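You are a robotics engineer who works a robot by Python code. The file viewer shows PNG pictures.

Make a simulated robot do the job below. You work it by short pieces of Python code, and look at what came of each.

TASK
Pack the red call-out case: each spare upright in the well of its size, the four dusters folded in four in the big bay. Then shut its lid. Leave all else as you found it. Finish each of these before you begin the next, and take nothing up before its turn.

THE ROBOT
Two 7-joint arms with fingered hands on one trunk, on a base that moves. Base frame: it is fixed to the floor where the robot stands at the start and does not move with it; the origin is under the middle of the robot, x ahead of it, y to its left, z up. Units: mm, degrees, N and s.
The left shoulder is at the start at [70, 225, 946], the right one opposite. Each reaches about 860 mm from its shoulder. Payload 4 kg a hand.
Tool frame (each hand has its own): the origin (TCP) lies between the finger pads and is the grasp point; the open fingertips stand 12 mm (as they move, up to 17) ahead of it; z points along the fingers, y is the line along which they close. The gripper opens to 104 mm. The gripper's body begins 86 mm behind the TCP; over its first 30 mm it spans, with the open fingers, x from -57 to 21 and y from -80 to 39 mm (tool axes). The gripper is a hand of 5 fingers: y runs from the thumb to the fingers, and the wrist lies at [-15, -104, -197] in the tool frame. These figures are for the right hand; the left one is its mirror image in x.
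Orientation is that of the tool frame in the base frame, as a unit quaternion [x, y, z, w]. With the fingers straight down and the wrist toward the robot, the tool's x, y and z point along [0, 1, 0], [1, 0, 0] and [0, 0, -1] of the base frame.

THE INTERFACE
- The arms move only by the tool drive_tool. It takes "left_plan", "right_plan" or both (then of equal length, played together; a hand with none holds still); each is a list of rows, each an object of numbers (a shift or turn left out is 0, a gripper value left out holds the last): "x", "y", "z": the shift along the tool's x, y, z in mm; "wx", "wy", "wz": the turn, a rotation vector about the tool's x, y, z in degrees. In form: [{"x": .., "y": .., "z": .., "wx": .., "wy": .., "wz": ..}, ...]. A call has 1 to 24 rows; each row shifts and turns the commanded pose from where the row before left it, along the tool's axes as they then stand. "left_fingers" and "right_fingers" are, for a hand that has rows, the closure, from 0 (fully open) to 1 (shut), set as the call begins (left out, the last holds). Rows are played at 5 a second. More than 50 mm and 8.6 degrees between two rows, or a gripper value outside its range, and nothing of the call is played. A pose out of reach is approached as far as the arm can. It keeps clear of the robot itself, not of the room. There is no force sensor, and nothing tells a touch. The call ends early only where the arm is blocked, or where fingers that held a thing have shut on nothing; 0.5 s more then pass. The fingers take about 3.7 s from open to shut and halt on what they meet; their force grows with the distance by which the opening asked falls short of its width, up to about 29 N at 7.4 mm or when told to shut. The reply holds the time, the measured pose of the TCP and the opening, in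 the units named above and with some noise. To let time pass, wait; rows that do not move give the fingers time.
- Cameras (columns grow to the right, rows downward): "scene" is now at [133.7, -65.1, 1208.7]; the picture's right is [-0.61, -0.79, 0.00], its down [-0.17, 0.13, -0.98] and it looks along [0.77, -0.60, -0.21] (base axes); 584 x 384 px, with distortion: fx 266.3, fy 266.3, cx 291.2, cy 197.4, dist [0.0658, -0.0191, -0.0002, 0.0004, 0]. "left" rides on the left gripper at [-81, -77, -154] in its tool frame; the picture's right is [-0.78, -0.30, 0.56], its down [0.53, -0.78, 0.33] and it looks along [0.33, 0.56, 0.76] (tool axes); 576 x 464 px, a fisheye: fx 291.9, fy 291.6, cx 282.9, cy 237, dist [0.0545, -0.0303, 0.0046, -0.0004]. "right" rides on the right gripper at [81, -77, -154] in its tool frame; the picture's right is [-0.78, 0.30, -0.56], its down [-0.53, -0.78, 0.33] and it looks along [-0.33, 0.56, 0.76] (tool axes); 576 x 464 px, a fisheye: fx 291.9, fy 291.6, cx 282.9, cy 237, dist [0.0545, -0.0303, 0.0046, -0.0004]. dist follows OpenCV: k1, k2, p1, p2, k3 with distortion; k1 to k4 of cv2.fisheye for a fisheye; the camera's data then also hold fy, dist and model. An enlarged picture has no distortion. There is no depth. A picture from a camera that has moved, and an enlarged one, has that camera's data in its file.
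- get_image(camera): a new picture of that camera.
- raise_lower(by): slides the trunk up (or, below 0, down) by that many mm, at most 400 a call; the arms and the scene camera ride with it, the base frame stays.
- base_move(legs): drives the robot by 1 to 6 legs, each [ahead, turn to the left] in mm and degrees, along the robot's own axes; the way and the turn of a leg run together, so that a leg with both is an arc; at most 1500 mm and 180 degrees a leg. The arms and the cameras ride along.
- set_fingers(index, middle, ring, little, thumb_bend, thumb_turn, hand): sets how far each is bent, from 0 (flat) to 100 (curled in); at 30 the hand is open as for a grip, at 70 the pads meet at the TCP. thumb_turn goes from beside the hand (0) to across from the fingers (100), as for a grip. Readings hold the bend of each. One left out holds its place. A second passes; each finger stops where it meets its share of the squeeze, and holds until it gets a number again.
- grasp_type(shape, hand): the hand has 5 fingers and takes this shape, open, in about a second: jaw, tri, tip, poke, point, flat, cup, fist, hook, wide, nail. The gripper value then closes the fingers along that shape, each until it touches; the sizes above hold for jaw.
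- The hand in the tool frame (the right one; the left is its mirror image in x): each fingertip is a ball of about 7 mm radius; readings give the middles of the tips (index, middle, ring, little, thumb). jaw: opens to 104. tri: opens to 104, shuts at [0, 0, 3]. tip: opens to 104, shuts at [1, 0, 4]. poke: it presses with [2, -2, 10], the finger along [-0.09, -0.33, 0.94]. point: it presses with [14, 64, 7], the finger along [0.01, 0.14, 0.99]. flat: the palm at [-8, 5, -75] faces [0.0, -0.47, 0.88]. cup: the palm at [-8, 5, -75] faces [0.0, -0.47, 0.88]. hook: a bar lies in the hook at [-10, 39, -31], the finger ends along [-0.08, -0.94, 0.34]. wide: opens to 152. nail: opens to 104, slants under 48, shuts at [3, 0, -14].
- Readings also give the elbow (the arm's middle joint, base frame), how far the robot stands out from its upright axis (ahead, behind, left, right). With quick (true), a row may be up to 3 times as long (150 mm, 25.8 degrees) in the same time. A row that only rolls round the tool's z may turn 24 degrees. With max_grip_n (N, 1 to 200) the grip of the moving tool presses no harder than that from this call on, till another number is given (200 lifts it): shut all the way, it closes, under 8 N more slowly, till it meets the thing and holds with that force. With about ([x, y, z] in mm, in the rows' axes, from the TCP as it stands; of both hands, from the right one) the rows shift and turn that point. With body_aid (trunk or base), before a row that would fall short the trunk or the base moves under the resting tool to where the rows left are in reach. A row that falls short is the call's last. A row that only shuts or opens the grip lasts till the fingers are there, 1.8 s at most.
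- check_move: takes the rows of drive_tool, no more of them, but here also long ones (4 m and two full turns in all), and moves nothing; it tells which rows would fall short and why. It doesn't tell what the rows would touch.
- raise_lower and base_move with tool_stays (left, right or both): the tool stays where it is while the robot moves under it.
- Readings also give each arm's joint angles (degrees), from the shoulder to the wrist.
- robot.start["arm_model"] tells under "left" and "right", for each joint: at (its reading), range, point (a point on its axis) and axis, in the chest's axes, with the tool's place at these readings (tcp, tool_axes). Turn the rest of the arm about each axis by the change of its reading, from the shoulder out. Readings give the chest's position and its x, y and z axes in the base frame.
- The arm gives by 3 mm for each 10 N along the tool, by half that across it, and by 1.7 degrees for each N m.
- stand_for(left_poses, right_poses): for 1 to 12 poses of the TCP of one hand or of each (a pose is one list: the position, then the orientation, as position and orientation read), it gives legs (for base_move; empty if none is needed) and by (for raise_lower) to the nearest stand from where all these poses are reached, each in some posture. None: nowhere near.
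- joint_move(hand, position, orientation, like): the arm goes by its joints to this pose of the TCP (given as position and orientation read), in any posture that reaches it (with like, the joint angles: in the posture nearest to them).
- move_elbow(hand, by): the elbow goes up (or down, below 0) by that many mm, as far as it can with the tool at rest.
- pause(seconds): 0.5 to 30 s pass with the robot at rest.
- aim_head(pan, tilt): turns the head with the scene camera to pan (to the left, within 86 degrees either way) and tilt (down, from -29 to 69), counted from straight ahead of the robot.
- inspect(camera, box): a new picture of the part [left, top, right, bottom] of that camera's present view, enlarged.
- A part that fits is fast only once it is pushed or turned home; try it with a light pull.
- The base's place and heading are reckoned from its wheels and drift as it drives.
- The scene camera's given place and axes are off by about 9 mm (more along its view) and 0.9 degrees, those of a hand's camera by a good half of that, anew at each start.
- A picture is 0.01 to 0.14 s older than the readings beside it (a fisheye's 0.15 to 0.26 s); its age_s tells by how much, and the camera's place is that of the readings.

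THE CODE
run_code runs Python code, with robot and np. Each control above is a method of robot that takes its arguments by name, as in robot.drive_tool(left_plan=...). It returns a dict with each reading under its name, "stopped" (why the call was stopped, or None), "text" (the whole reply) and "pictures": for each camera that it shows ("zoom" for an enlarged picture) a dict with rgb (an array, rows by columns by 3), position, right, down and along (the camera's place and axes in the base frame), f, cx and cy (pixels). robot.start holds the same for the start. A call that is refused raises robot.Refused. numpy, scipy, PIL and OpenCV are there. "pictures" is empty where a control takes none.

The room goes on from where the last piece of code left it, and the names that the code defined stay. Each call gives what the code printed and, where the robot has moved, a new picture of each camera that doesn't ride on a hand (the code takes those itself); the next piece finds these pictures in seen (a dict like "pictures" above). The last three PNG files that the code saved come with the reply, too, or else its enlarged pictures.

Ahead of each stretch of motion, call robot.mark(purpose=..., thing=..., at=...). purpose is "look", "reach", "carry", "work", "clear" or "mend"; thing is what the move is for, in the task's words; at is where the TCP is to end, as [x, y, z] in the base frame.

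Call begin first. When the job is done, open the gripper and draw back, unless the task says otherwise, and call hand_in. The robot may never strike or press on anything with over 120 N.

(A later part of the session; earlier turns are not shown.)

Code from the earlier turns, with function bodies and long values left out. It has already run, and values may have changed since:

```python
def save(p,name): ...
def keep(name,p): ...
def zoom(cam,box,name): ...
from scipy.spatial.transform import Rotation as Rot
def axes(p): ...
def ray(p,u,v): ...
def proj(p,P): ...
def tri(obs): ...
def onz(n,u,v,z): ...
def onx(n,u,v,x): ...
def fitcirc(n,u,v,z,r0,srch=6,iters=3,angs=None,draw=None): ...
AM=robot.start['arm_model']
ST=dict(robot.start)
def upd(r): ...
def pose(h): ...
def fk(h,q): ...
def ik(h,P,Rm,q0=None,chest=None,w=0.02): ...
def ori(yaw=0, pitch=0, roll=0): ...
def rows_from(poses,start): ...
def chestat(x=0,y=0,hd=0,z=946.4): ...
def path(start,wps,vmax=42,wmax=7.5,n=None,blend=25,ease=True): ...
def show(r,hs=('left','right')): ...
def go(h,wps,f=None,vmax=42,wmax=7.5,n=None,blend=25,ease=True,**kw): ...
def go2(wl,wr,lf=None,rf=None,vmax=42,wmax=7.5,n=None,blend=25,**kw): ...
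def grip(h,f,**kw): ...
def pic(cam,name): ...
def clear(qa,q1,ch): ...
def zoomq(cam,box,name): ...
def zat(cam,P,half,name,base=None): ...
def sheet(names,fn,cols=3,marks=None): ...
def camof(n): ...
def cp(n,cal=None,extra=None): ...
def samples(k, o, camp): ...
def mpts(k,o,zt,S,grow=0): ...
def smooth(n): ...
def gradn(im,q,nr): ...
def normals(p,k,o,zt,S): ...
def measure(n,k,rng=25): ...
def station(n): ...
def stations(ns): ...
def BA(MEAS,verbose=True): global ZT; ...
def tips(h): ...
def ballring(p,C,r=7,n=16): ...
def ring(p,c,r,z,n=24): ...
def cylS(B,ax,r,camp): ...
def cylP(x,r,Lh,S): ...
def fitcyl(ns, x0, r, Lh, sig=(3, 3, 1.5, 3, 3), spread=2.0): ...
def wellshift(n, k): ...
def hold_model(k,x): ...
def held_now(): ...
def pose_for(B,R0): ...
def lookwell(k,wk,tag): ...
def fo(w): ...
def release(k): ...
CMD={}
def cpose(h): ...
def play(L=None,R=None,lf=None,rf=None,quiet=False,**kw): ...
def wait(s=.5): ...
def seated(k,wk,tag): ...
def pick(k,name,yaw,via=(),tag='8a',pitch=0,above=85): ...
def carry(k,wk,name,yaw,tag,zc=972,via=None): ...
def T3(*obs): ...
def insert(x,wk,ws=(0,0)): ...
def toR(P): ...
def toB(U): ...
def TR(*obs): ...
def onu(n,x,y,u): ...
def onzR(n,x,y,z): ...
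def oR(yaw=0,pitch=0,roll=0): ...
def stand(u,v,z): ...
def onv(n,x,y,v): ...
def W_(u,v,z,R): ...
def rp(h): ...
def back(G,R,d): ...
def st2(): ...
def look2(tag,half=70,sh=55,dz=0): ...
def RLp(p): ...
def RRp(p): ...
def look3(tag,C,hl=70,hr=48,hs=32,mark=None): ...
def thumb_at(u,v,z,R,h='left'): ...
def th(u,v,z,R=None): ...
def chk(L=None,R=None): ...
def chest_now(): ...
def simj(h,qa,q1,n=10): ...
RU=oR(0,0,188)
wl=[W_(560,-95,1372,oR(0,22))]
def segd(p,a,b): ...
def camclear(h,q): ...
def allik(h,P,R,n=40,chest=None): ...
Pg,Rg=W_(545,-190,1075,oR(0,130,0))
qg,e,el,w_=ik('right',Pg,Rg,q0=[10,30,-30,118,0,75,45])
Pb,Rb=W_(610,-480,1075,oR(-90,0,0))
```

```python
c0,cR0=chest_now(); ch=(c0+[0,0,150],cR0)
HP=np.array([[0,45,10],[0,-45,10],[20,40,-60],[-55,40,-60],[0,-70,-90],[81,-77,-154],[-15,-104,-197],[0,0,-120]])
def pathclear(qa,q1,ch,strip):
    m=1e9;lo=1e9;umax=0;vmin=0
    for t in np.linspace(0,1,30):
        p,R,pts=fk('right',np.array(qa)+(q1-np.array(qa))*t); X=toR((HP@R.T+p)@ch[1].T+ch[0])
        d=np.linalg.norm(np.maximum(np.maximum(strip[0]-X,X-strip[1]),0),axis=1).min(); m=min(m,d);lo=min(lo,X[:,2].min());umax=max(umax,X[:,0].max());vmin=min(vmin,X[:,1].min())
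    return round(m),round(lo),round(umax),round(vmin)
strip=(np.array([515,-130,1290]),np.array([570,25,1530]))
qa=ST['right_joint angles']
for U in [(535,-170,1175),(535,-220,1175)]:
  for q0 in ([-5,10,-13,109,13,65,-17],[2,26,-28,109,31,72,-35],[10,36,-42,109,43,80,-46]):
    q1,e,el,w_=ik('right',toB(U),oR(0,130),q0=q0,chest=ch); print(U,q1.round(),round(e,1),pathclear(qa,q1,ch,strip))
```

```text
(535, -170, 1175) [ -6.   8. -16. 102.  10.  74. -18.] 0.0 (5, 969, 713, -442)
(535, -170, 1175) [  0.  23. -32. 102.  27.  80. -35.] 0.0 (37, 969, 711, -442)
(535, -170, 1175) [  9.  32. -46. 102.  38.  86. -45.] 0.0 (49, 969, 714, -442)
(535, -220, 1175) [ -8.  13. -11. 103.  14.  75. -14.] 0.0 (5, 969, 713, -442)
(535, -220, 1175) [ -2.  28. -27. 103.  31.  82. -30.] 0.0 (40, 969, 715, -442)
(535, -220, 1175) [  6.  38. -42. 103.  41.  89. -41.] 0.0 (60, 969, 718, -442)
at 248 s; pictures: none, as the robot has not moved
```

```python
robot.mark(purpose='reach',thing='purple duster',at=toB([560,-160,1246]).tolist())
r=upd(robot.raise_lower(by=150)); CMD.clear()
RG=oR(0,130,0)
P1=toB([535,-165,1175])
q1,e,el,w_=ik('right',P1,RG,q0=[4,27,-38,102,32,82,-39])
r=upd(robot.joint_move(hand='right',position=P1.tolist(),orientation=RG.as_quat().tolist(),like=q1.tolist())); show(r)
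wl=[W_(590,-215,1445,oR(0,22))]
if chk(wl):
    go('left',wl,vmax=25); wait(1.5); st2()
    C=toB([560,-160,1235]); look3('56',C,hl=60,hr=90,hs=45,mark='right')
```

```text
Traceback (most recent call last):
  File "code96", line 7, in <module>
    r=upd(robot.joint_move(hand='right',position=P1.tolist(),orientation=RG.as_quat().tolist(),like=q1.tolist())); show(r)
          ~~~~~~~~~~~~~~~~^^^^^^^^^^^^^^^^^^^^^^^^^^^^^^^^^^^^^^^^^^^^^^^^^^^^^^^^^^^^^^^^^^^^^^^^^^^^^^^^^^^^^^
Refused: it found no way there; nothing moved
at 251 s; pictures: scene
```

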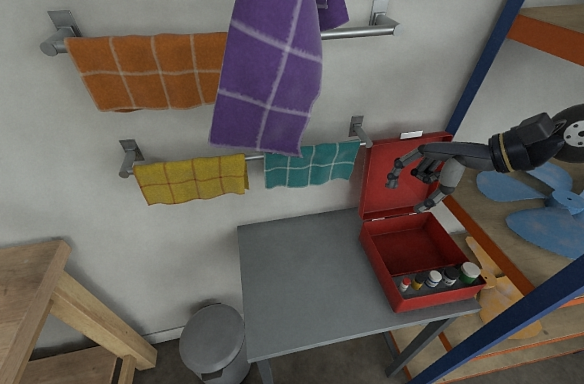

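```python
upd(robot.get_image(camera='scene'))
def dev(h,qa,q1):
    qa=np.array(qa);a=fk(h,qa)[0];b=fk(h,q1)[0]; P=[fk(h,qa+(q1-qa)*t)[0] for t in np.linspace(0,1,25)]
    return round(max(segd(p,a,b) for p in P)),round(min(a[2],b[2])-min(p[2] for p in P))
qa=ST['right_joint angles']
for U,R,q0 in [((600,-260,1170),oR(10,50,0),[15,55,-30,122,30,-25,30]),((600,-230,1170),oR(20,60,0),[15,50,-35,122,40,-10,10]),((600,-230,1170),oR(0,80,0),[15,45,-40,120,40,30,-20]),((590,-220,1170),oR(0,100,0),[15,42,-45,115,45,55,-40])]:
    qm,e,el,w_=ik('right',toB(U),R,q0=q0); print(U,qm.round(),round(e,1),dev('right',qa,qm),dev('right',qm,q1),pathclear(qa,qm,chest_now(),strip))
print(dev('right',qa,q1))
```

```text
(600, -260, 1170) [ -6.  46.   4. 143.  13. -44.  37.] 0.0 (119, 35) (72, 2) (60, 1104, 642, -441)
(600, -230, 1170) [-10.  37.   6. 138.  27. -24.  15.] 0.0 (141, 24) (54, 0) (36, 1112, 641, -441)
(600, -230, 1170) [ -2.  49. -31. 133. 102.  51. -78.] 0.0 (137, 14) (21, 0) (48, 1102, 642, -441)
(590, -220, 1170) [ -2.  41. -33. 119.  65.  58. -53.] 0.0 (136, 21) (6, 0) (65, 1033, 674, -441)
(165, 5)
at 253 s; pictures: none, as the robot has not moved
```

```python
Pm,Rm=W_(640,-250,1150,oR(15,50,0))
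qm,e,el,w_=ik('right',Pm,Rm,q0=[5,35,-15,128,20,-25,25]); print(qm,e,dev('right',qa,qm),pathclear(qa,qm,chest_now(),strip),toR(el))
r=upd(robot.joint_move(hand='right',position=Pm.tolist(),orientation=Rm.as_quat().tolist(),like=qm.tolist())); show(r); CMD.clear()
wr=[W_(620,-225,1160,oR(15,80,0)),W_(535,-165,1175,RG)]
X=path(pose('right'),wr,35,8)
print(len(X)); chk(None,X+[W_(560,-160,1246,RG)])
q=ST['right_joint angles']
for P,R in X:
    q,e,el,w_=ik('right',P,R,q0=q);print(q.round(),round(e,1),toR(el).round())
```

```text
[  0.45  43.41  -1.26 132.79  20.36 -36.64  27.23] 0.0030870130295108586 (109, 16) (65, 1109, 678, -441) [ 193.2  -459.43 1056.15]
left [568.2, -15.8, 1522.6] w 0.0 q [141.9, 2.4, -79.7, 78.1, 80.8, -98.2, 74.6] el [339.0, 261.0, 1558.0]
right [668.6, -158.7, 1149.7] w 48.9 q [11.2, 70.0, -24.6, 132.6, -11.0, -33.5, 77.9] el [285.0, -505.0, 1181.0]
12
every row is in reach
[  5.  66. -20. 133. -19. -31.  80.] 0.0 [ 202. -532. 1158.]
[ -3.  56. -13. 132. -33. -26.  82.] 0.0 [ 180. -503. 1105.]
[ -8.  41.  -6. 130. -45. -15.  82.] 0.0 [ 154. -449. 1046.]
[-11.  23.   1. 127. -50.   1.  75.] 0.0 [ 133. -360.  993.]
[-12.   6.   7. 125. -49.  16.  64.] 0.0 [ 124. -272.  971.]
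[-12.  -5.  10. 122. -46.  29.  53.] 0.0 [ 121. -205.  970.]
[-12. -13.  12. 119. -42.  40.  44.] 0.0 [ 122. -160.  977.]
[-12. -19.  14. 115. -38.  50.  36.] 0.0 [ 127. -131.  984.]
[-11. -23.  15. 111. -34.  60.  30.] 0.0 [ 134. -111.  991.]
[-10. -23.  13. 107. -29.  68.  23.] 0.0 [ 139. -108.  991.]
[ -8. -23.  12. 104. -25.  75.  17.] 0.0 [ 146. -108.  991.]
[ -8. -23.  11. 102. -24.  78.  15.] 0.0 [ 150. -107.  990.]
at 257 s; pictures: scene
```

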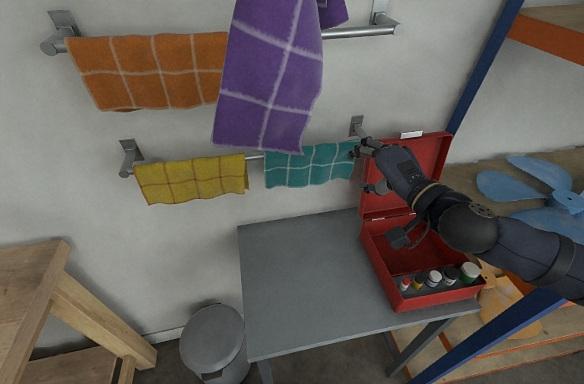

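```python
wr=[W_(620,-225,1155,oR(15,80,0)),W_(535,-165,1170,RG)]
wl=[W_(590,-215,1458,oR(0,22))]
if chk(wl,wr):
    go2(wl,wr,rf=fo(62),vmax=35,wmax=7.5); wait(1.5); st2()
    C=toB([560,-160,1245]); look3('56',C,hl=60,hr=90,hs=45,mark='right')
```

```text
left hand would fall short: row 1, 2 (row 1: the arm would meet the robot's body; short by 28.0 mm and 0.0 degrees; the last pose is in reach with the trunk moved by 100.0 mm; with body_aid the robot looks for a place from which the rows are in reach)
at 257 s; pictures: scene
```

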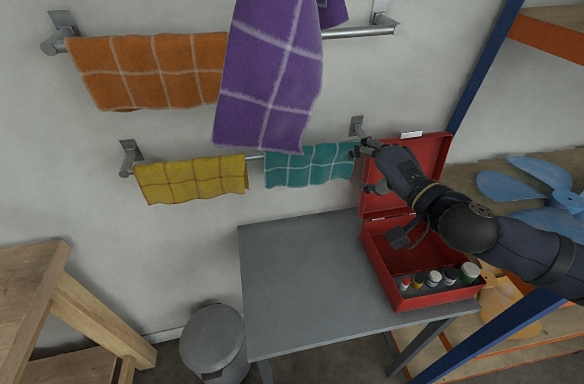

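```python
RG=oR(8,130,0)
wr=[W_(620,-215,1125,oR(15,80,0)),W_(538,-132,1112,RG)]
wl=[W_(595,-180,1400,oR(0,22))]
XL=path(pose('left'),wl,n=12);XR=path(pose('right'),wr,n=12)
if chk(XL,XR):
    play(L=XL,R=XR,rf=fo(62)); wait(1.5); st2()
    C=toB([565,-125,1187]); look3('56',C,hl=60,hr=90,hs=45,mark='right')
```

```text
every row is in reach
left [614.3, -95.4, 1400.0] w 0.0 q [134.5, -9.3, -90.1, 78.6, 75.4, -89.4, 88.1] el [377.0, 199.0, 1522.0]
right [551.1, -54.4, 1112.3] w 60.8 q [-0.5, 12.0, -28.2, 87.5, 14.8, 86.5, -19.6] el [225.0, -263.0, 971.0]
left [ 595.1 -179.8 1400.1] w 0.0 [[-9.5, 2.0, 4.3], [7.2, 3.1, 4.5], [0.8, -12.1, 4.0]]
right [ 538.7 -131.  1112.1] w 60.8 [[9.4, 37.5, 4.6], [-9.2, 37.9, 4.1], [-0.1, -39.2, 3.7]]
at 263 s; pictures: scene, a.png
```

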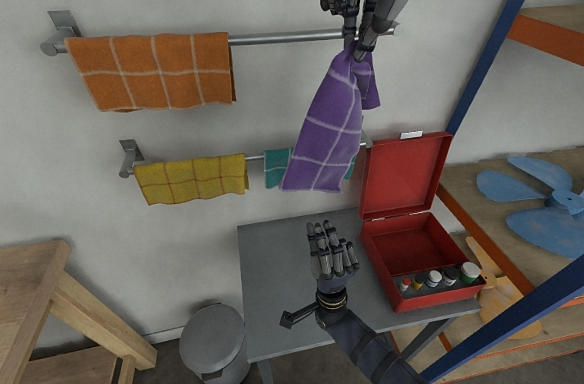

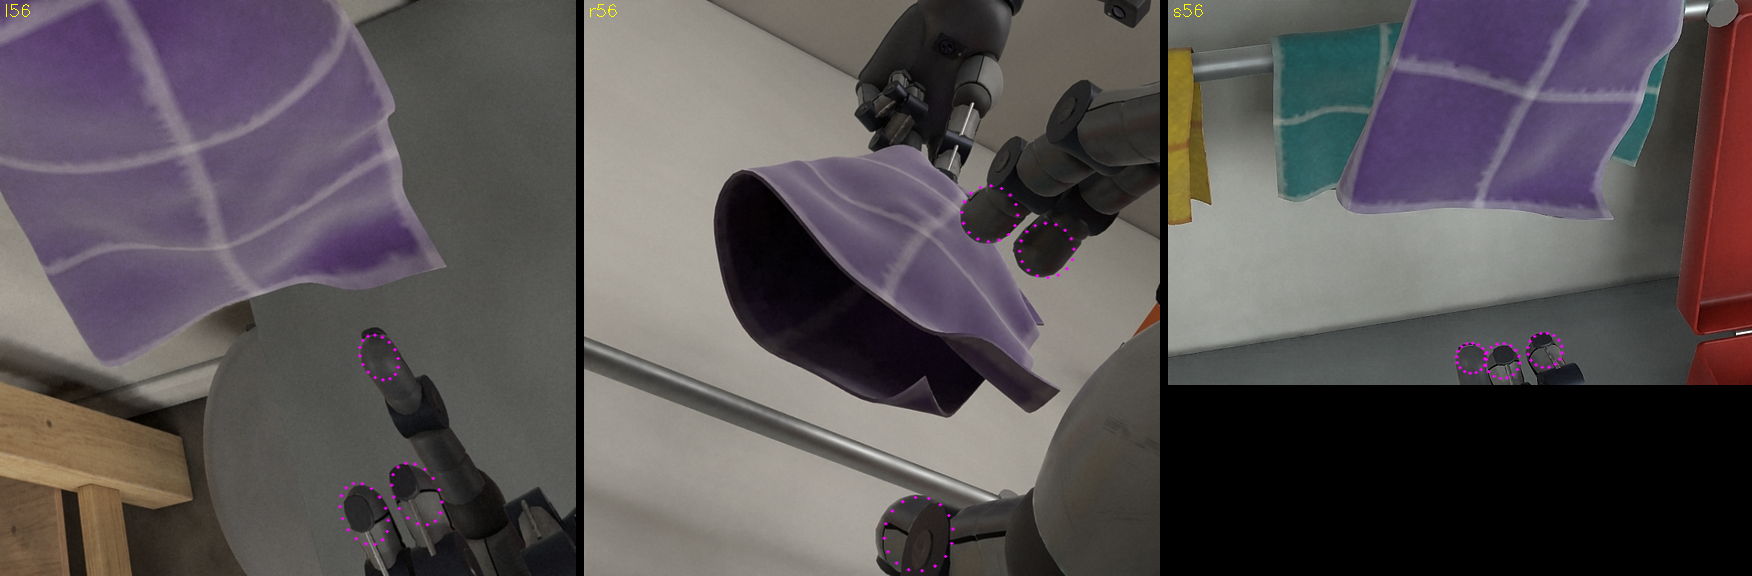

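```python
print('front mid',TR(('l56',250,294),('r56',886-584,296),('s56',1478-1168,207)))
print('crease',TR(('l56',108,366),('r56',748-584,171),('s56',1341-1168,207)))
print('front corner',TR(('l56',446,265),('r56',1060-584,390),('s56',1613-1168,218)))
for z in (1175,1185,1195,1205): print('back mid',onzR('r56',772-584,349,z),'back corner',onzR('r56',926-584,377,z),onzR('r56',948-584,416,z),'apex',onzR('r56',716-584,215,z))
print(toR(tips('right')),toR(cp('r56')['position']))
```

```text
front mid (array([ 567.7, -124.4, 1183.2]), [1.5, 0.3, 1.6])
crease (array([ 557.5,  -70.3, 1200.2]), [2.0, 1.2, 3.0])
front corner (array([ 564.9, -184.7, 1166.9]), [0.4, 0.9, 0.5])
back mid [ 595.4 -100.4 1175. ] back corner [ 583.8 -147.1 1175. ] [ 593.6 -160.8 1175. ] apex [ 563.   -67.8 1175. ]
back mid [ 601.5 -102.4 1185. ] back corner [ 589.4 -151.2 1185. ] [ 599.6 -165.5 1185. ] apex [ 567.6  -68.3 1185. ]
back mid [ 607.6 -104.4 1195. ] back corner [ 595.  -155.2 1195. ] [ 605.6 -170.2 1195. ] apex [ 572.3  -68.9 1195. ]
back mid [ 613.7 -106.4 1205. ] back corner [ 600.6 -159.3 1205. ] [ 611.7 -174.9 1205. ] apex [ 577.   -69.4 1205. ]
[[ 517.05 -124.43 1143.77]
 [ 518.88 -142.95 1143.78]
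 [ 504.35 -160.32 1071.93]
 [ 501.41 -173.43 1066.6 ]
 [ 566.51 -127.45 1084.45]] [457.85 -55.31 950.1 ]
at 263 s; pictures: none, as the robot has not moved
```

```python
RG=oR(28,130,0)
tt=np.array([0,-43.,3.5])
wr=[th(575,-122,1150,RG),th(600,-109,1164,RG),th(620,-98,1166,RG),th(621,-99,1179,RG)]
if chk(None,wr):
    go('right',wr,f=fo(72),vmax=16,wmax=6,blend=6); wait(1); st2(); print(toR(tips('right')))
    look3('57',pose('right')[0]-[0,0,15],hl=60,hr=90,hs=45,mark='right')
```

```text
every row is in reach
right [604.5, -30.0, 1209.3] w 73.1 q [12.3, 16.7, -30.4, 94.0, 21.1, 70.8, -2.6] el [298.0, -279.0, 988.0]
left [ 595.1 -180.2 1399.9] w 0.0 [[-9.5, 2.0, 4.3], [7.2, 3.1, 4.5], [0.8, -12.1, 4.0]]
right [ 594.4 -113.8 1209.1] w 73.1 [[8.8, 44.1, 3.8], [-8.7, 43.2, 3.8], [-0.2, -44.0, 2.9]]
[[ 567.92 -117.95 1245.38]
 [ 576.61 -133.15 1244.67]
 [ 572.24 -153.15 1168.96]
 [ 574.   -166.47 1163.61]
 [ 621.43  -99.75 1177.2 ]]
at 267 s; pictures: scene, a.png
```

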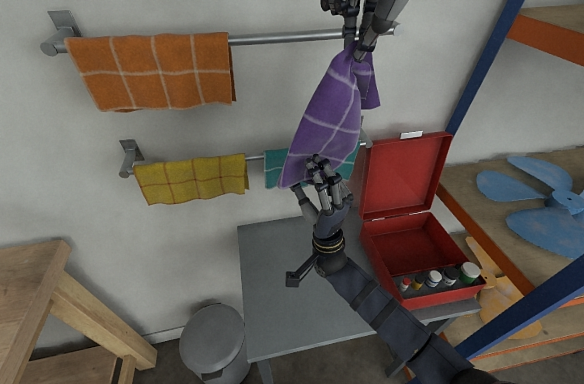

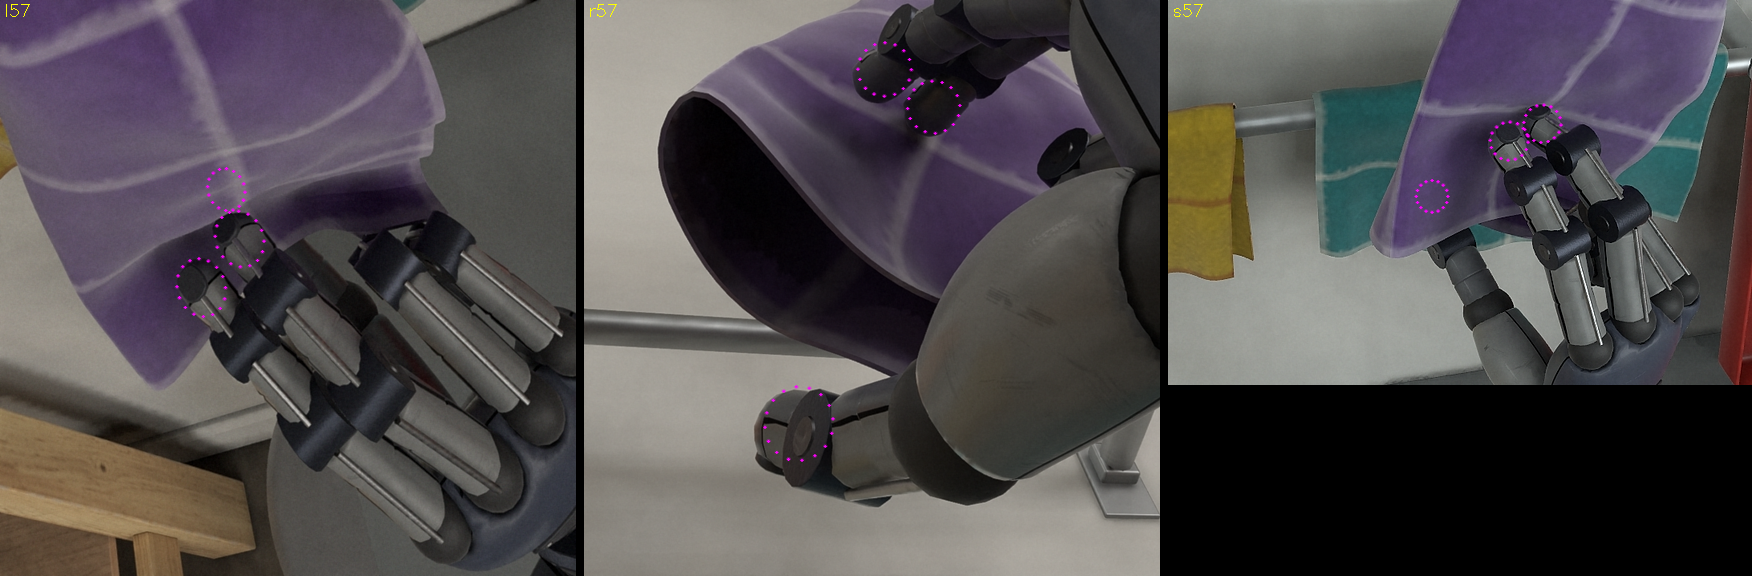

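```python
print(TR(('r56',772-584,349),('r57',778-584,338)))
for z in (1175,1185,1195,1205): print(onzR('r57',778-584,338,z),onzR('r57',850-584,362,z))
print('front',TR(('r57',897-584,283),('s57',1494-1168,208)),'apex',TR(('r57',690-584,94),('s57',1385-1168,255),('l57',158,388)))
print('back lower',TR(('r57',895-584,378),('s57',1530-1168,236)))
```

```text
(array([ 577.7,  -91.4, 1148.3]), [3.7, 3.7])
[ 598.4  -92.  1175. ] [ 603.2 -107.  1175. ]
[ 606.8  -93.6 1185. ] [ 611.9 -109.7 1185. ]
[ 615.1  -95.2 1195. ] [ 620.6 -112.5 1195. ]
[ 623.4  -96.8 1205. ] [ 629.3 -115.3 1205. ]
front (array([ 594.2, -119.2, 1190.2]), [1.8, 1.8]) apex (array([ 561.8,  -70. , 1201. ]), [0.4, 1.2, 1.3])
back lower (array([ 598.7, -126.7, 1170.4]), [12.0, 12.0])
at 267 s; pictures: none, as the robot has not moved
```

```python
RG2=oR(28,152,0)
F=np.array([571,-124.5,1238.]) # middle of the two finger tips
P2=toB(F)-RG2.apply([0,49.5,3.8])
wr=[(P2,RG2)]
if chk(None,wr):
    go('right',wr,f=fo(85),n=6); wait(); st2(); print(toR(tips('right')))
    look3('58',pose('right')[0]-[0,0,15],hl=60,hr=100,hs=45,mark='right')
```

```text
every row is in reach
right [616.5, -18.9, 1211.8] w 86.1 q [26.7, 4.9, -30.9, 68.4, 17.4, 99.4, 1.6] el [366.0, -202.0, 1009.0]
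left [ 595.2 -180.1 1399.9] w 0.0 [[-9.5, 2.0, 4.3], [7.2, 3.1, 4.5], [0.8, -12.1, 4.0]]
right [ 608.  -104.7 1211.8] w 86.1 [[9.6, 49.5, 4.5], [-8.9, 51.1, 4.5], [0.2, -51.4, 2.6]]
[[ 566.74 -115.69 1238.94]
 [ 574.17 -132.69 1239.77]
 [ 601.84 -135.89 1160.4 ]
 [ 605.72 -148.12 1153.75]
 [ 649.16  -82.77 1190.  ]]
at 270 s; pictures: scene, a.png
```

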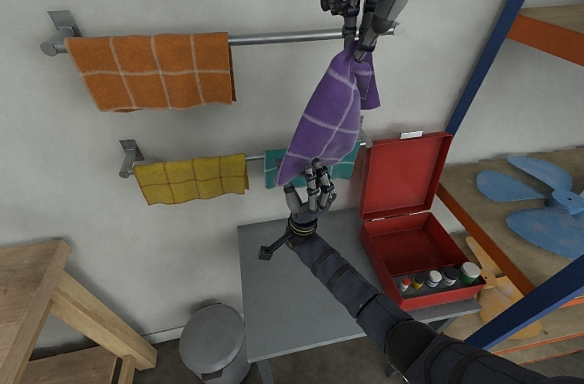

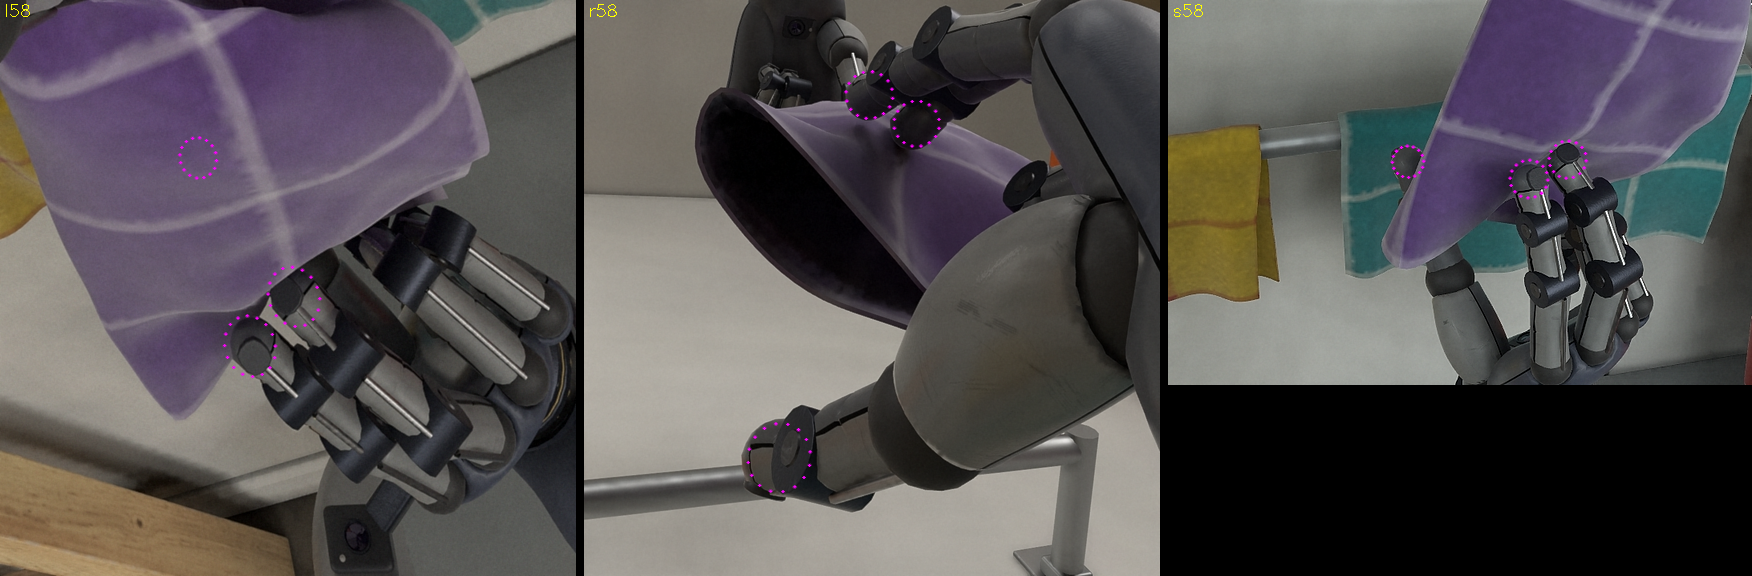

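```python
p0=rp('right')
X=[W_(*(p0+(np.array([595,-112,1212])-p0)*min(i/9,1)),RG2) for i in range(1,17)]
play(R=X,rf=1,max_grip_n=8); wait(); st2()
look3('59',pose('right')[0]-[0,0,10],hl=60,hr=100,hs=45)
```

```text
right [604.4, -27.6, 1211.9] w 0.0 q [24.2, 6.5, -30.7, 72.6, 17.4, 98.1, 1.2] el [355.0, -212.0, 1003.0]
left [ 595.1 -180.2 1399.9] w 0.0 [[-9.5, 2.0, 4.3], [7.2, 3.1, 4.5], [0.8, -12.1, 4.0]]
right [ 594.7 -111.4 1211.9] w 0.0 [[10.2, 2.4, 4.6], [-6.8, 3.1, 6.2], [0.7, -11.8, 3.8]]
at 275 s; pictures: scene, a.png
```

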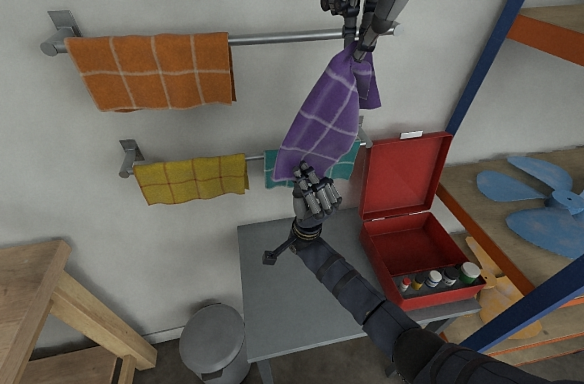

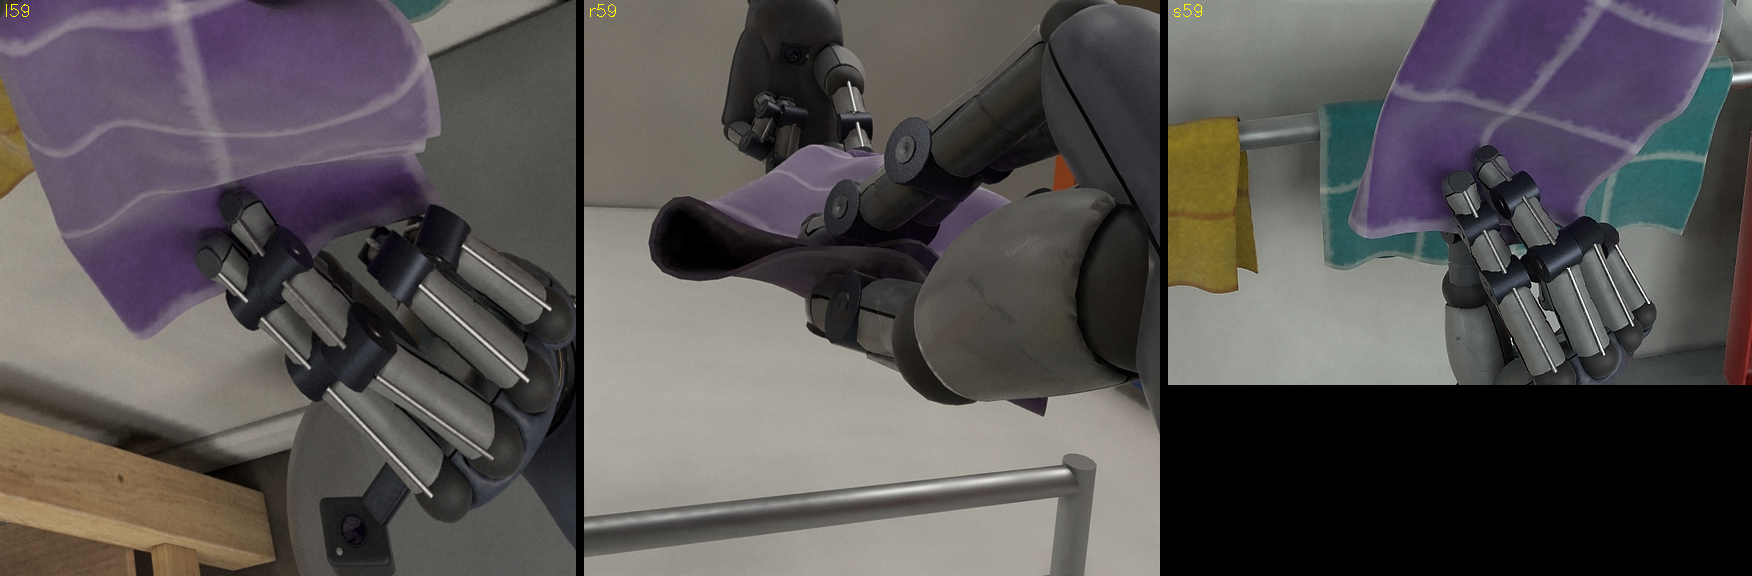

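```python
robot.mark(purpose='carry',thing='purple duster',at=toB([610,-480,1075]).tolist())
wr=[W_(545,-190,1215,oR(15,90,0))]
wl=[W_(665,-135,1320,oR(0,18))]
XL=path(pose('left'),wl,n=10);XR=path(pose('right'),wr,n=10)
if chk(XL,XR):
    play(L=XL,R=XR)
    upd(robot.drive_tool(left_plan=[{'x':0}],left_fingers=fo(36)))
    robot.mark(purpose='clear',thing='purple duster',at=toB([600,60,1330]).tolist())
    go('left',[W_(655,-110,1350,oR(0,16)),W_(610,40,1300,oR(-20,5))],vmax=35); wait(1); st2()
    look3('60',pose('right')[0]-[0,0,80],hl=100,hr=170,hs=60)
```

```text
every row is in reach
left [676.9, -40.9, 1320.4] w 0.0 q [119.8, -1.8, -91.6, 82.7, 65.0, -86.3, 85.7] el [427.0, 249.0, 1459.0]
right [566.7, -112.9, 1214.6] w 0.0 q [-19.9, 23.1, -5.2, 138.5, 45.8, 14.8, -27.8] el [136.0, -345.0, 1003.0]
left [598.0, 124.0, 1300.5] w 37.4 q [114.0, 34.7, -82.7, 110.1, 80.4, -79.8, 58.8] el [370.0, 444.0, 1414.0]
left [ 609.6   39.9 1300.5] w 37.4 [[-9.8, 24.8, 3.0], [9.0, 24.7, 3.8], [0.1, -26.2, 2.4]]
right [ 545.1 -190.5 1214.7] w 0.0 [[10.2, 2.4, 4.6], [-6.8, 3.1, 6.2], [0.7, -11.8, 3.8]]
at 285 s; pictures: scene, a.png
```

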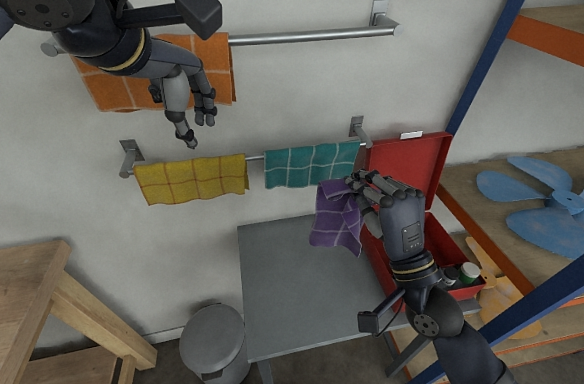

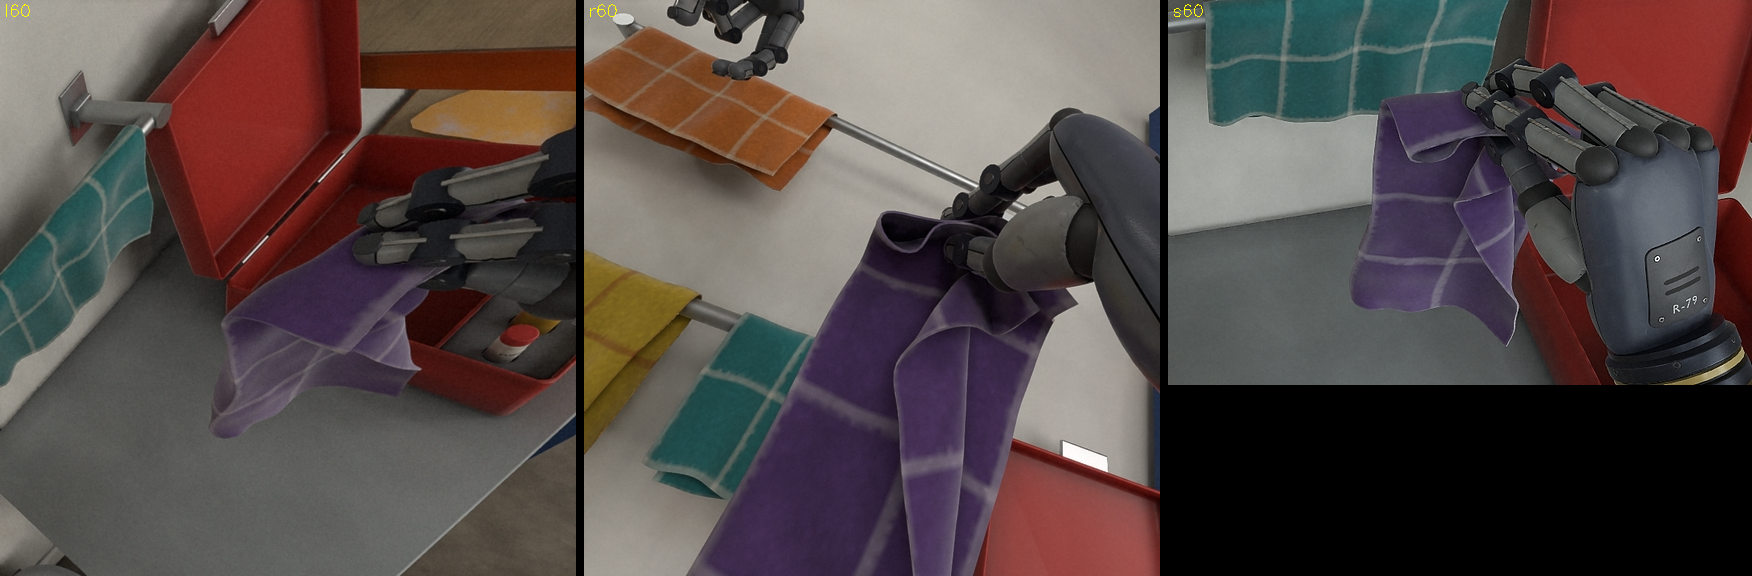

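```python
Pb,Rb=W_(605,-400,1110,oR(-90,0,0))
for q,el,cc,m in allik('right',Pb,Rb,24): print(q.round(),el.round(),round(cc),round(m))
qb,e,el,w_=ik('right',Pb,Rb,q0=[80,45,-100,105,55,-95,125]); print(qb,e,dev('right',ST['right_joint angles'],qb))
simj('right',ST['right_joint angles'],qb,9)
wr=[W_(580,-260,1170,oR(0,45,0)),W_(600,-330,1130,oR(-45,10,0)),(Pb,Rb),W_(612,-490,1040,Rb),W_(612,-360,925,Rb),W_(612,-470,830,oR(-90,-10))]
X=path(pose('right'),wr[:3],45,8.5,ease=False); print(len(X)); chk(None,X[::2]+wr[2:])
```

```text
[  44.   -8.   18.  105.  -65. -115.   35.] [ 413. -192. 1074.] 109 0
[  45.  -10.   21.  105.  -67. -113.   34.] [ 414. -180. 1079.] 109 2
[ 52. -23.  34. 105. -79. -98.  29.] [ 423. -114. 1118.] 109 0
[ 52. -23.  34. 105. -79. -98.  29.] [ 423. -114. 1118.] 109 0
[ 52. -23.  34. 105. -79. -98.  29.] [ 423. -114. 1118.] 109 0
[  94.   59.  -94.  105.   65. -115.  130.] [ 360. -504. 1310.] 109 0
[  94.   59.  -94.  105.   65. -115.  130.] [ 360. -504. 1310.] 109 0
[  94.   59.  -94.  105.   65. -115.  130.] [ 360. -504. 1310.] 109 0
[  94.   59.  -94.  105.   65. -115.  130.] [ 360. -504. 1310.] 109 0
[  94.   59.  -94.  105.   65. -115.  130.] [ 360. -504. 1310.] 109 0
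[  94.   59.  -94.  105.   65. -115.  130.] [ 360. -504. 1310.] 109 0
[  94.   59.  -94.  105.   65. -115.  130.] [ 360. -504. 1310.] 109 0
[  94.   59.  -94.  105.   65. -115.  130.] [ 360. -504. 1310.] 109 0
[  44.   -8.   18.  105.  115.  115. -145.] [ 413. -191. 1074.] 109 0
[  52.  -23.   34.  105.  101.   98. -151.] [ 423. -114. 1118.] 109 0
[  94.   59.  -94.  105. -115.  115.  -50.] [ 360. -504. 1310.] 109 0
[  94.   59.  -94.  105. -115.  115.  -50.] [ 360. -504. 1310.] 109 0
[  94.41   58.61  -93.83  104.53   64.64 -115.    129.75] 0.0031167493773515908 (240, 92)
tcp [ 545. -191. 1215.] el [  86. -361. 1004.] wr [ 358. -256. 1110.] cam [ 375. -152. 1138.] z [0.97 0.26 0.  ]
tcp [ 563.  -89. 1194.] el [ 161. -381. 1001.] wr [ 401. -228. 1126.] cam [ 379. -128. 1163.] z [ 0.73  0.66 -0.18]
tcp [ 558.  -17. 1157.] el [ 231. -400. 1018.] wr [ 437. -204. 1144.] cam [ 397. -113. 1188.] z [ 0.38  0.83 -0.4 ]
tcp [ 551.   11. 1107.] el [ 292. -419. 1051.] wr [ 468. -189. 1164.] cam [ 431.  -97. 1208.] z [ 0.06  0.79 -0.61]
tcp [ 558.  -10. 1057.] el [ 338. -437. 1098.] wr [ 497. -184. 1184.] cam [ 481.  -82. 1216.] z [-0.15  0.64 -0.76]
tcp [ 580.  -74. 1024.] el [ 369. -455. 1152.] wr [ 525. -192. 1206.] cam [ 543.  -85. 1210.] z [-0.24  0.48 -0.84]
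tcp [ 606. -171. 1020.] el [ 381. -472. 1209.] wr [ 552. -214. 1233.] cam [ 611. -127. 1205.] z [-0.22  0.35 -0.91]
tcp [ 620. -285. 1051.] el [ 378. -489. 1263.] wr [ 575. -249. 1267.] cam [ 666. -211. 1220.] z [-0.12  0.21 -0.97]
tcp [ 605. -400. 1110.] el [ 360. -504. 1310.] wr [ 590. -296. 1307.] cam [ 686. -323. 1264.] z [ 0. -0. -1.]
18
right hand would fall short: row 2, 3, 4, 5, 6, 7, 8, 9, 10, 11, 12, 13 (row 2: joint 4 at its end (1 is at the shoulder); short by 22.0 mm and 12.0 degrees; another posture of the arm reaches the last pose; with body_aid the robot looks for a place from which the rows are in reach)
at 285 s; pictures: scene
```

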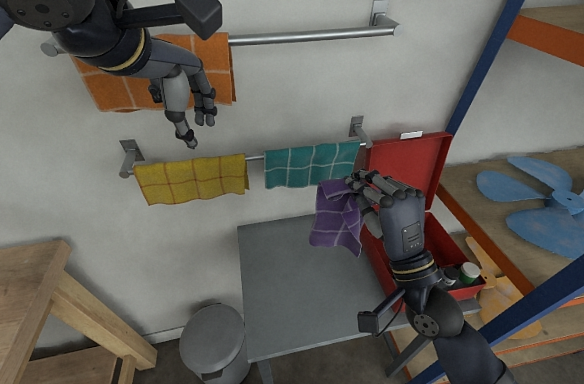

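```python
def swivels(h,P,R,q0,chest=None):
    """follow the null space both ways from q0"""
    q,e,el,w=ik(h,P,R,q0=q0,chest=chest); out=[]
    if e>1: return out
    rg=np.array(AM[h]['range'])
    def J(q):
        p0,R0,_=fk(h,q); C=[]
        for i in range(7):
            d=q.copy();d[i]+=.01;p,R_,_=fk(h,d); C.append(np.r_[p-p0,np.degrees(Rot.from_matrix(R_@R0.T).as_rotvec())*3]/.01)
        return np.array(C).T
    for sgn in(1,-1):
        x=q.copy();prev=None;L=[]
        for k in range(14):
            n=np.linalg.svd(J(x))[2][-1]
            if prev is None: n*=sgn*np.sign(n[0])
            elif n@prev<0:n=-n
            prev=n; y=x+n*14
            if (y<rg[:,0]).any() or (y>rg[:,1]).any():break
            x,e,el2,w2=ik(h,P,R,q0=y,chest=chest)
            if e>1:break
            L.append((x,el2,w2))
        out=out+[(q,el,w)]+L if sgn==1 else L[::-1]+out
    return out
def postd(el,w):
    a,b=toR(el)[:2],toR(w)[:2]; return segd(np.array([395,-603.]),a,b)
for zt in (1299,1380):
  ch=(np.r_[c0[:2],zt],cR0)
  for U,R in [((610,-340,1108),oR(-85)),((612,-495,1040),oR(-85)),((612,-365,925),oR(-85)),((612,-470,830),oR(-85,-10))]:
    S=swivels('right',toB(U),R,[105,55,-115,100,68,-95,125],ch); print(zt,U)
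    for q,el,w in S[::2]: print('   ',q.round(),toR(el).round(),round(postd(el,w)))
```

```text
1299 (610, -340, 1108)
    [ 101.   51. -103.  107.   71. -112.  136.] [ 391. -477. 1337.] 126
    [ 115.   47. -122.  107.   79. -101.  139.] [ 390. -463. 1391.] 140
    [ 128.   39. -140.  107.   88.  -89.  141.] [ 390. -431. 1448.] 172
1299 (612, -495, 1040)
    [  43.   59.  -37.   98.   31. -112.   99.] [ 306. -509. 1178.] 121
    [  56.   65.  -57.   98.   41. -107.  107.] [ 307. -524. 1221.] 109
    [  72.   67.  -77.   98.   49. -102.  112.] [ 310. -530. 1258.] 103
    [ 88.  68. -98.  98.  55. -97. 117.] [ 315. -531. 1291.] 101
    [ 104.   65. -119.   98.   61.  -91.  120.] [ 322. -526. 1327.] 102
    [ 118.   60. -140.   98.   68.  -83.  124.] [ 333. -512. 1369.] 108
1299 (612, -365, 925)
    [  40.   44.  -52.   97.   25. -113.  118.] [ 341. -451. 1118.] 161
    [  53.   49.  -70.   97.   37. -108.  128.] [ 360. -469. 1164.] 139
    [  67.   50.  -90.   97.   47. -101.  135.] [ 379. -474. 1210.] 130
    [  81.   49. -110.   97.   56.  -93.  141.] [ 399. -469. 1257.] 134
    [  94.   44. -129.   97.   65.  -84.  147.] [ 421. -450. 1305.] 156
1299 (612, -470, 830)
    [ 19.  14.  13.  79. -17. -90.  67.] [ 295. -316. 1004.] 247
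    [ 18.  26.  -2.  79.  -1. -92.  79.] [ 282. -376. 1022.] 216
    [ 20.  37. -18.  79.  13. -91.  92.] [ 282. -428. 1056.] 184
    [ 27.  47. -36.  79.  27. -87. 102.] [ 292. -466. 1098.] 156
    [ 38.  53. -57.  79.  37. -82. 111.] [ 308. -488. 1139.] 135
    [ 51.  56. -78.  79.  46. -76. 117.] [ 327. -497. 1176.] 122
    [ 64.  57. -99.  79.  54. -70. 123.] [ 348. -498. 1211.] 115
    [  78.   54. -120.   79.   62.  -63.  128.] [ 372. -490. 1245.] 115
    [  89.   48. -141.   79.   71.  -54.  132.] [ 402. -469. 1279.] 134
1380 (610, -340, 1108)
    [  77.   51.  -87.  105.   55. -113.  135.] [ 390. -476. 1332.] 127
    [  92.   50. -106.  105.   64. -104.  140.] [ 399. -473. 1383.] 130
    [ 106.   45. -125.  105.   73.  -94.  144.] [ 409. -456. 1437.] 148
    [ 118.   37. -143.  105.   82.  -81.  147.] [ 419. -420. 1493.] 184
1380 (612, -495, 1040)
    [  23.   23.    5.   93.  -17. -107.   66.] [ 307. -364. 1108.] 229
    [  23.   36.   -7.   93.   -1. -109.   79.] [ 295. -423. 1139.] 189
    [  27.   47.  -22.   93.   15. -107.   93.] [ 292. -470. 1183.] 155
    [  36.   56.  -39.   93.   27. -103.  103.] [ 297. -500. 1232.] 130
    [ 49.  62. -59.  93.  37. -98. 111.] [ 306. -516. 1275.] 115
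    [ 64.  64. -80.  93.  45. -93. 117.] [ 316. -522. 1312.] 107
    [  79.   64. -101.   93.   51.  -88.  122.] [ 328. -522. 1347.] 102
    [  95.   62. -122.   93.   57.  -82.  127.] [ 343. -515. 1383.] 102
    [ 108.   55. -142.   93.   65.  -73.  131.] [ 364. -498. 1424.] 110
1380 (612, -365, 925)
    [ 16.   3.   2.  87. -35. -97.  76.] [ 282. -250. 1069.] 348
    [  17.   15.  -12.   87.  -19. -103.   88.] [ 285. -316. 1081.] 302
    [  22.   27.  -27.   87.   -4. -105.  101.] [ 298. -372. 1108.] 250
    [  29.   36.  -43.   87.   11. -104.  113.] [ 318. -414. 1146.] 204
    [  40.   42.  -61.   87.   24. -101.  124.] [ 342. -441. 1188.] 171
    [ 52.  45. -81.  87.  36. -96. 133.] [ 368. -453. 1231.] 153
    [  65.   45. -101.   87.   46.  -89.  140.] [ 394. -452. 1274.] 151
    [  78.   41. -120.   87.   56.  -81.  147.] [ 422. -439. 1317.] 167
    [  89.   34. -140.   87.   66.  -71.  153.] [ 451. -408. 1360.] 202
1380 (612, -470, 830)
    [ 21.   8.  21.  64. -25. -75.  67.] [ 306. -287. 1083.] 259
    [ 19.  19.   3.  64. -10. -78.  78.] [ 291. -339. 1091.] 236
    [ 20.  29. -15.  64.   5. -78.  89.] [ 289. -388. 1113.] 210
    [ 25.  38. -34.  64.  19. -76. 100.] [ 298. -426. 1144.] 184
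    [ 33.  44. -55.  64.  31. -72. 109.] [ 316. -451. 1179.] 163
    [ 44.  48. -76.  64.  42. -67. 116.] [ 338. -464. 1212.] 149
    [ 55.  48. -98.  64.  52. -61. 122.] [ 363. -465. 1244.] 141
    [  66.   46. -119.   64.   62.  -54.  128.] [ 390. -456. 1273.] 147
    [  75.   40. -140.   64.   74.  -45.  132.] [ 420. -435. 1300.] 170
at 285 s; pictures: none, as the robot has not moved
```

```python
r=upd(robot.raise_lower(by=80)); CMD.clear(); print(r['chest position'])
RB=oR(-85,0,0)
wr=[W_(615,-215,1200,oR(10,50,0)),W_(625,-240,1140,oR(-25,12,0)),W_(610,-290,1112,RB)]
X=path(pose('right'),wr,45,8.5); print(len(X))
ok=chk(None,X[:24]) 
q=ST['right_joint angles']
for P,R in X[::2]:
    q,e,el,w_=ik('right',P,R,q0=q);print(q.round(),round(e,1),toR(el).round())
```

```text
[101.6, 6.5, 1376.4]
20
right hand would fall short: row 19, 20 (row 19: the arm would meet the robot's body; short by 6.0 mm and 6.0 degrees; another posture of the arm reaches the last pose; with body_aid the robot looks for a place from which the rows are in reach)
[-20.  20.  -3. 139.  48.   8. -30.] 0.0 [  84. -345. 1078.]
[-15.   7.   5. 140.  38. -20. -23.] 0.0 [ 103. -273. 1056.]
[ -6.   2.   8. 139.  26. -44. -16.] 0.0 [ 154. -247. 1047.]
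[  1.  -7.   6. 139.   7. -62. -10.] 0.0 [ 194. -194. 1049.]
[  8. -15.   4. 136. -12. -76.  -5.] 0.0 [ 233. -150. 1062.]
[ 15. -19.   3. 129. -29. -87.   0.] 0.0 [ 272. -127. 1080.]
[ 19. -22.   4. 123. -42. -91.   9.] 0.0 [ 291. -111. 1093.]
[ 22. -23.   4. 118. -53. -95.  22.] 0.0 [ 304. -105. 1102.]
[  26.  -23.    7.  112.  -61. -101.   34.] 0.0 [ 323. -106. 1111.]
[  31.  -23.   11.  106.  -67. -106.   45.] 0.0 [ 343. -107. 1123.]
at 286 s; pictures: scene
```

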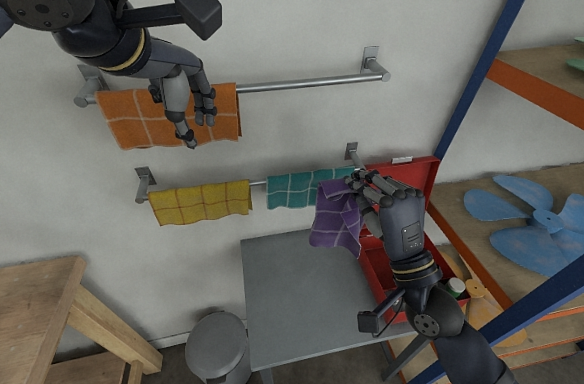

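```python
wr=[W_(615,-235,1190,oR(5,50,0)),W_(612,-270,1135,oR(-15,18,0))]
X=path(pose('right'),wr,45,8.5)
if chk(None,X):
    play(R=X)
    Pb=toB([610,-300,1112])
    qb,e,el,w_=ik('right',Pb,RB,q0=[95,48,-110,105,66,-100,142]); print(qb,e,dev('right',ST['right_joint angles'],qb))
    simj('right',ST['right_joint angles'],qb,7)
    look3('61',pose('right')[0]-[0,0,90],hl=80,hr=170,hs=60)
```

```text
every row is in reach
right [643.9, -182.2, 1135.5] w 0.0 q [10.6, 12.8, -4.6, 132.6, -6.1, -90.4, 20.8] el [290.0, -267.0, 1064.0]
[  95.52   43.74 -109.2   105.07   69.31 -105.04  145.82] 0.0014146650946644367 (212, 13)
tcp [ 612. -270. 1136.] el [ 250. -304. 1063.] wr [ 453. -242. 1290.] cam [ 516. -160. 1258.] z [ 0.3  -0.08 -0.95]
tcp [ 638. -148. 1167.] el [ 321. -327. 1097.] wr [ 479. -182. 1321.] cam [ 527.  -85. 1308.] z [ 0.29  0.18 -0.94]
tcp [ 628.  -74. 1166.] el [ 377. -351. 1146.] wr [ 493. -132. 1335.] cam [ 533.  -32. 1326.] z [ 0.16  0.29 -0.95]
tcp [ 613.  -60. 1140.] el [ 417. -374. 1206.] wr [ 505. -104. 1331.] cam [ 554.   -9. 1314.] z [ 0.01  0.27 -0.96]
tcp [ 611. -104. 1111.] el [ 437. -399. 1271.] wr [ 526. -105. 1318.] cam [ 595.  -28. 1285.] z [-0.07  0.2  -0.98]
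tcp [ 615. -191. 1099.] el [ 439. -423. 1335.] wr [ 555. -136. 1308.] cam [ 647.  -99. 1263.] z [-0.06  0.11 -0.99]
tcp [ 610. -300. 1112.] el [ 422. -447. 1394.] wr [ 586. -197. 1309.] cam [ 684. -216. 1266.] z [ 0. -0. -1.]
at 292 s; pictures: scene, a.png
```

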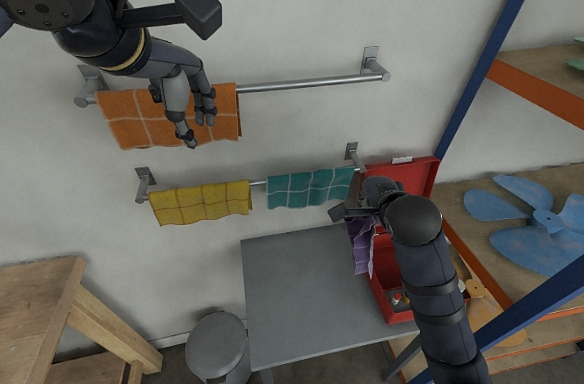

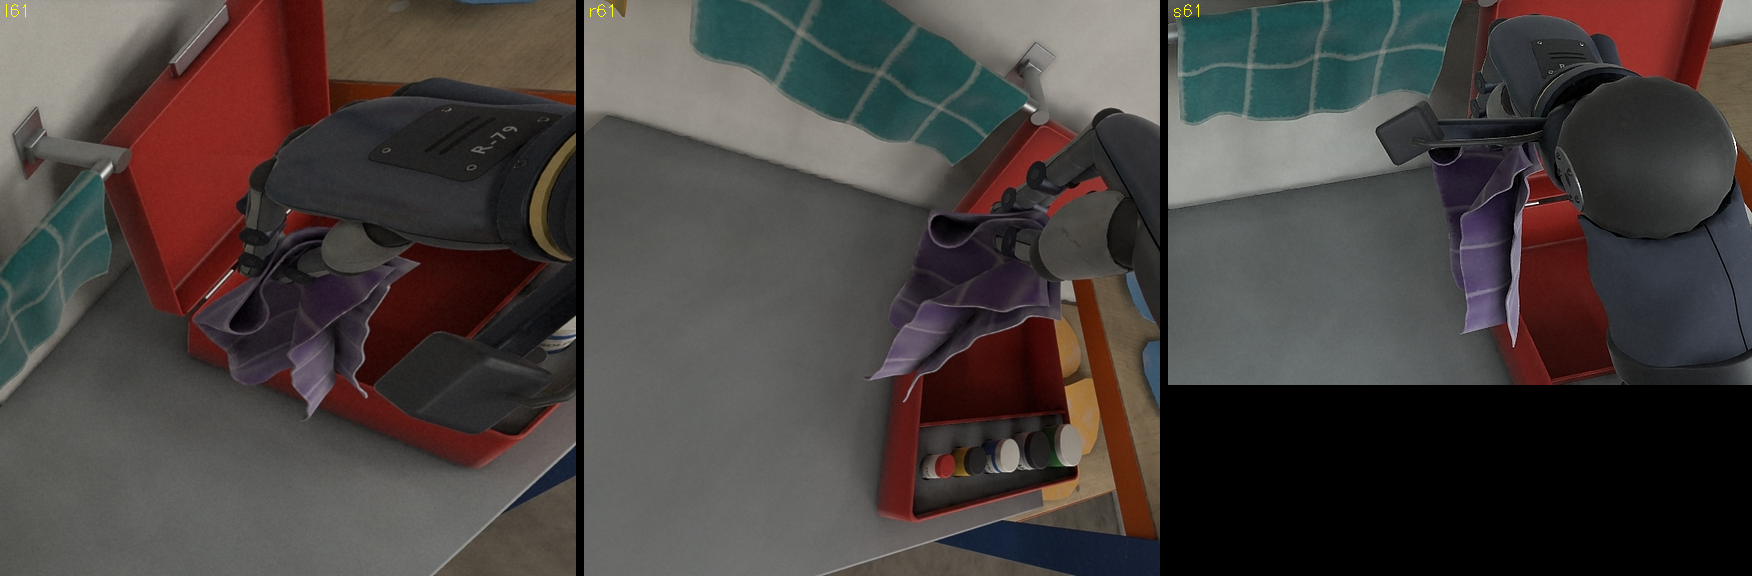

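```python
p=pose('right')[0]
zat('left',p-[0,0,190],36,'l61a');zat('right',p-[0,0,200],60,'r61a');zat('scene',p-[0,0,170],28,'s61a');sheet(['l61a','r61a','s61a'],'a.png')
print(rp('right'))
```

```text
[ 612.3 -270.  1135.5]
at 292 s; pictures: a.png
```

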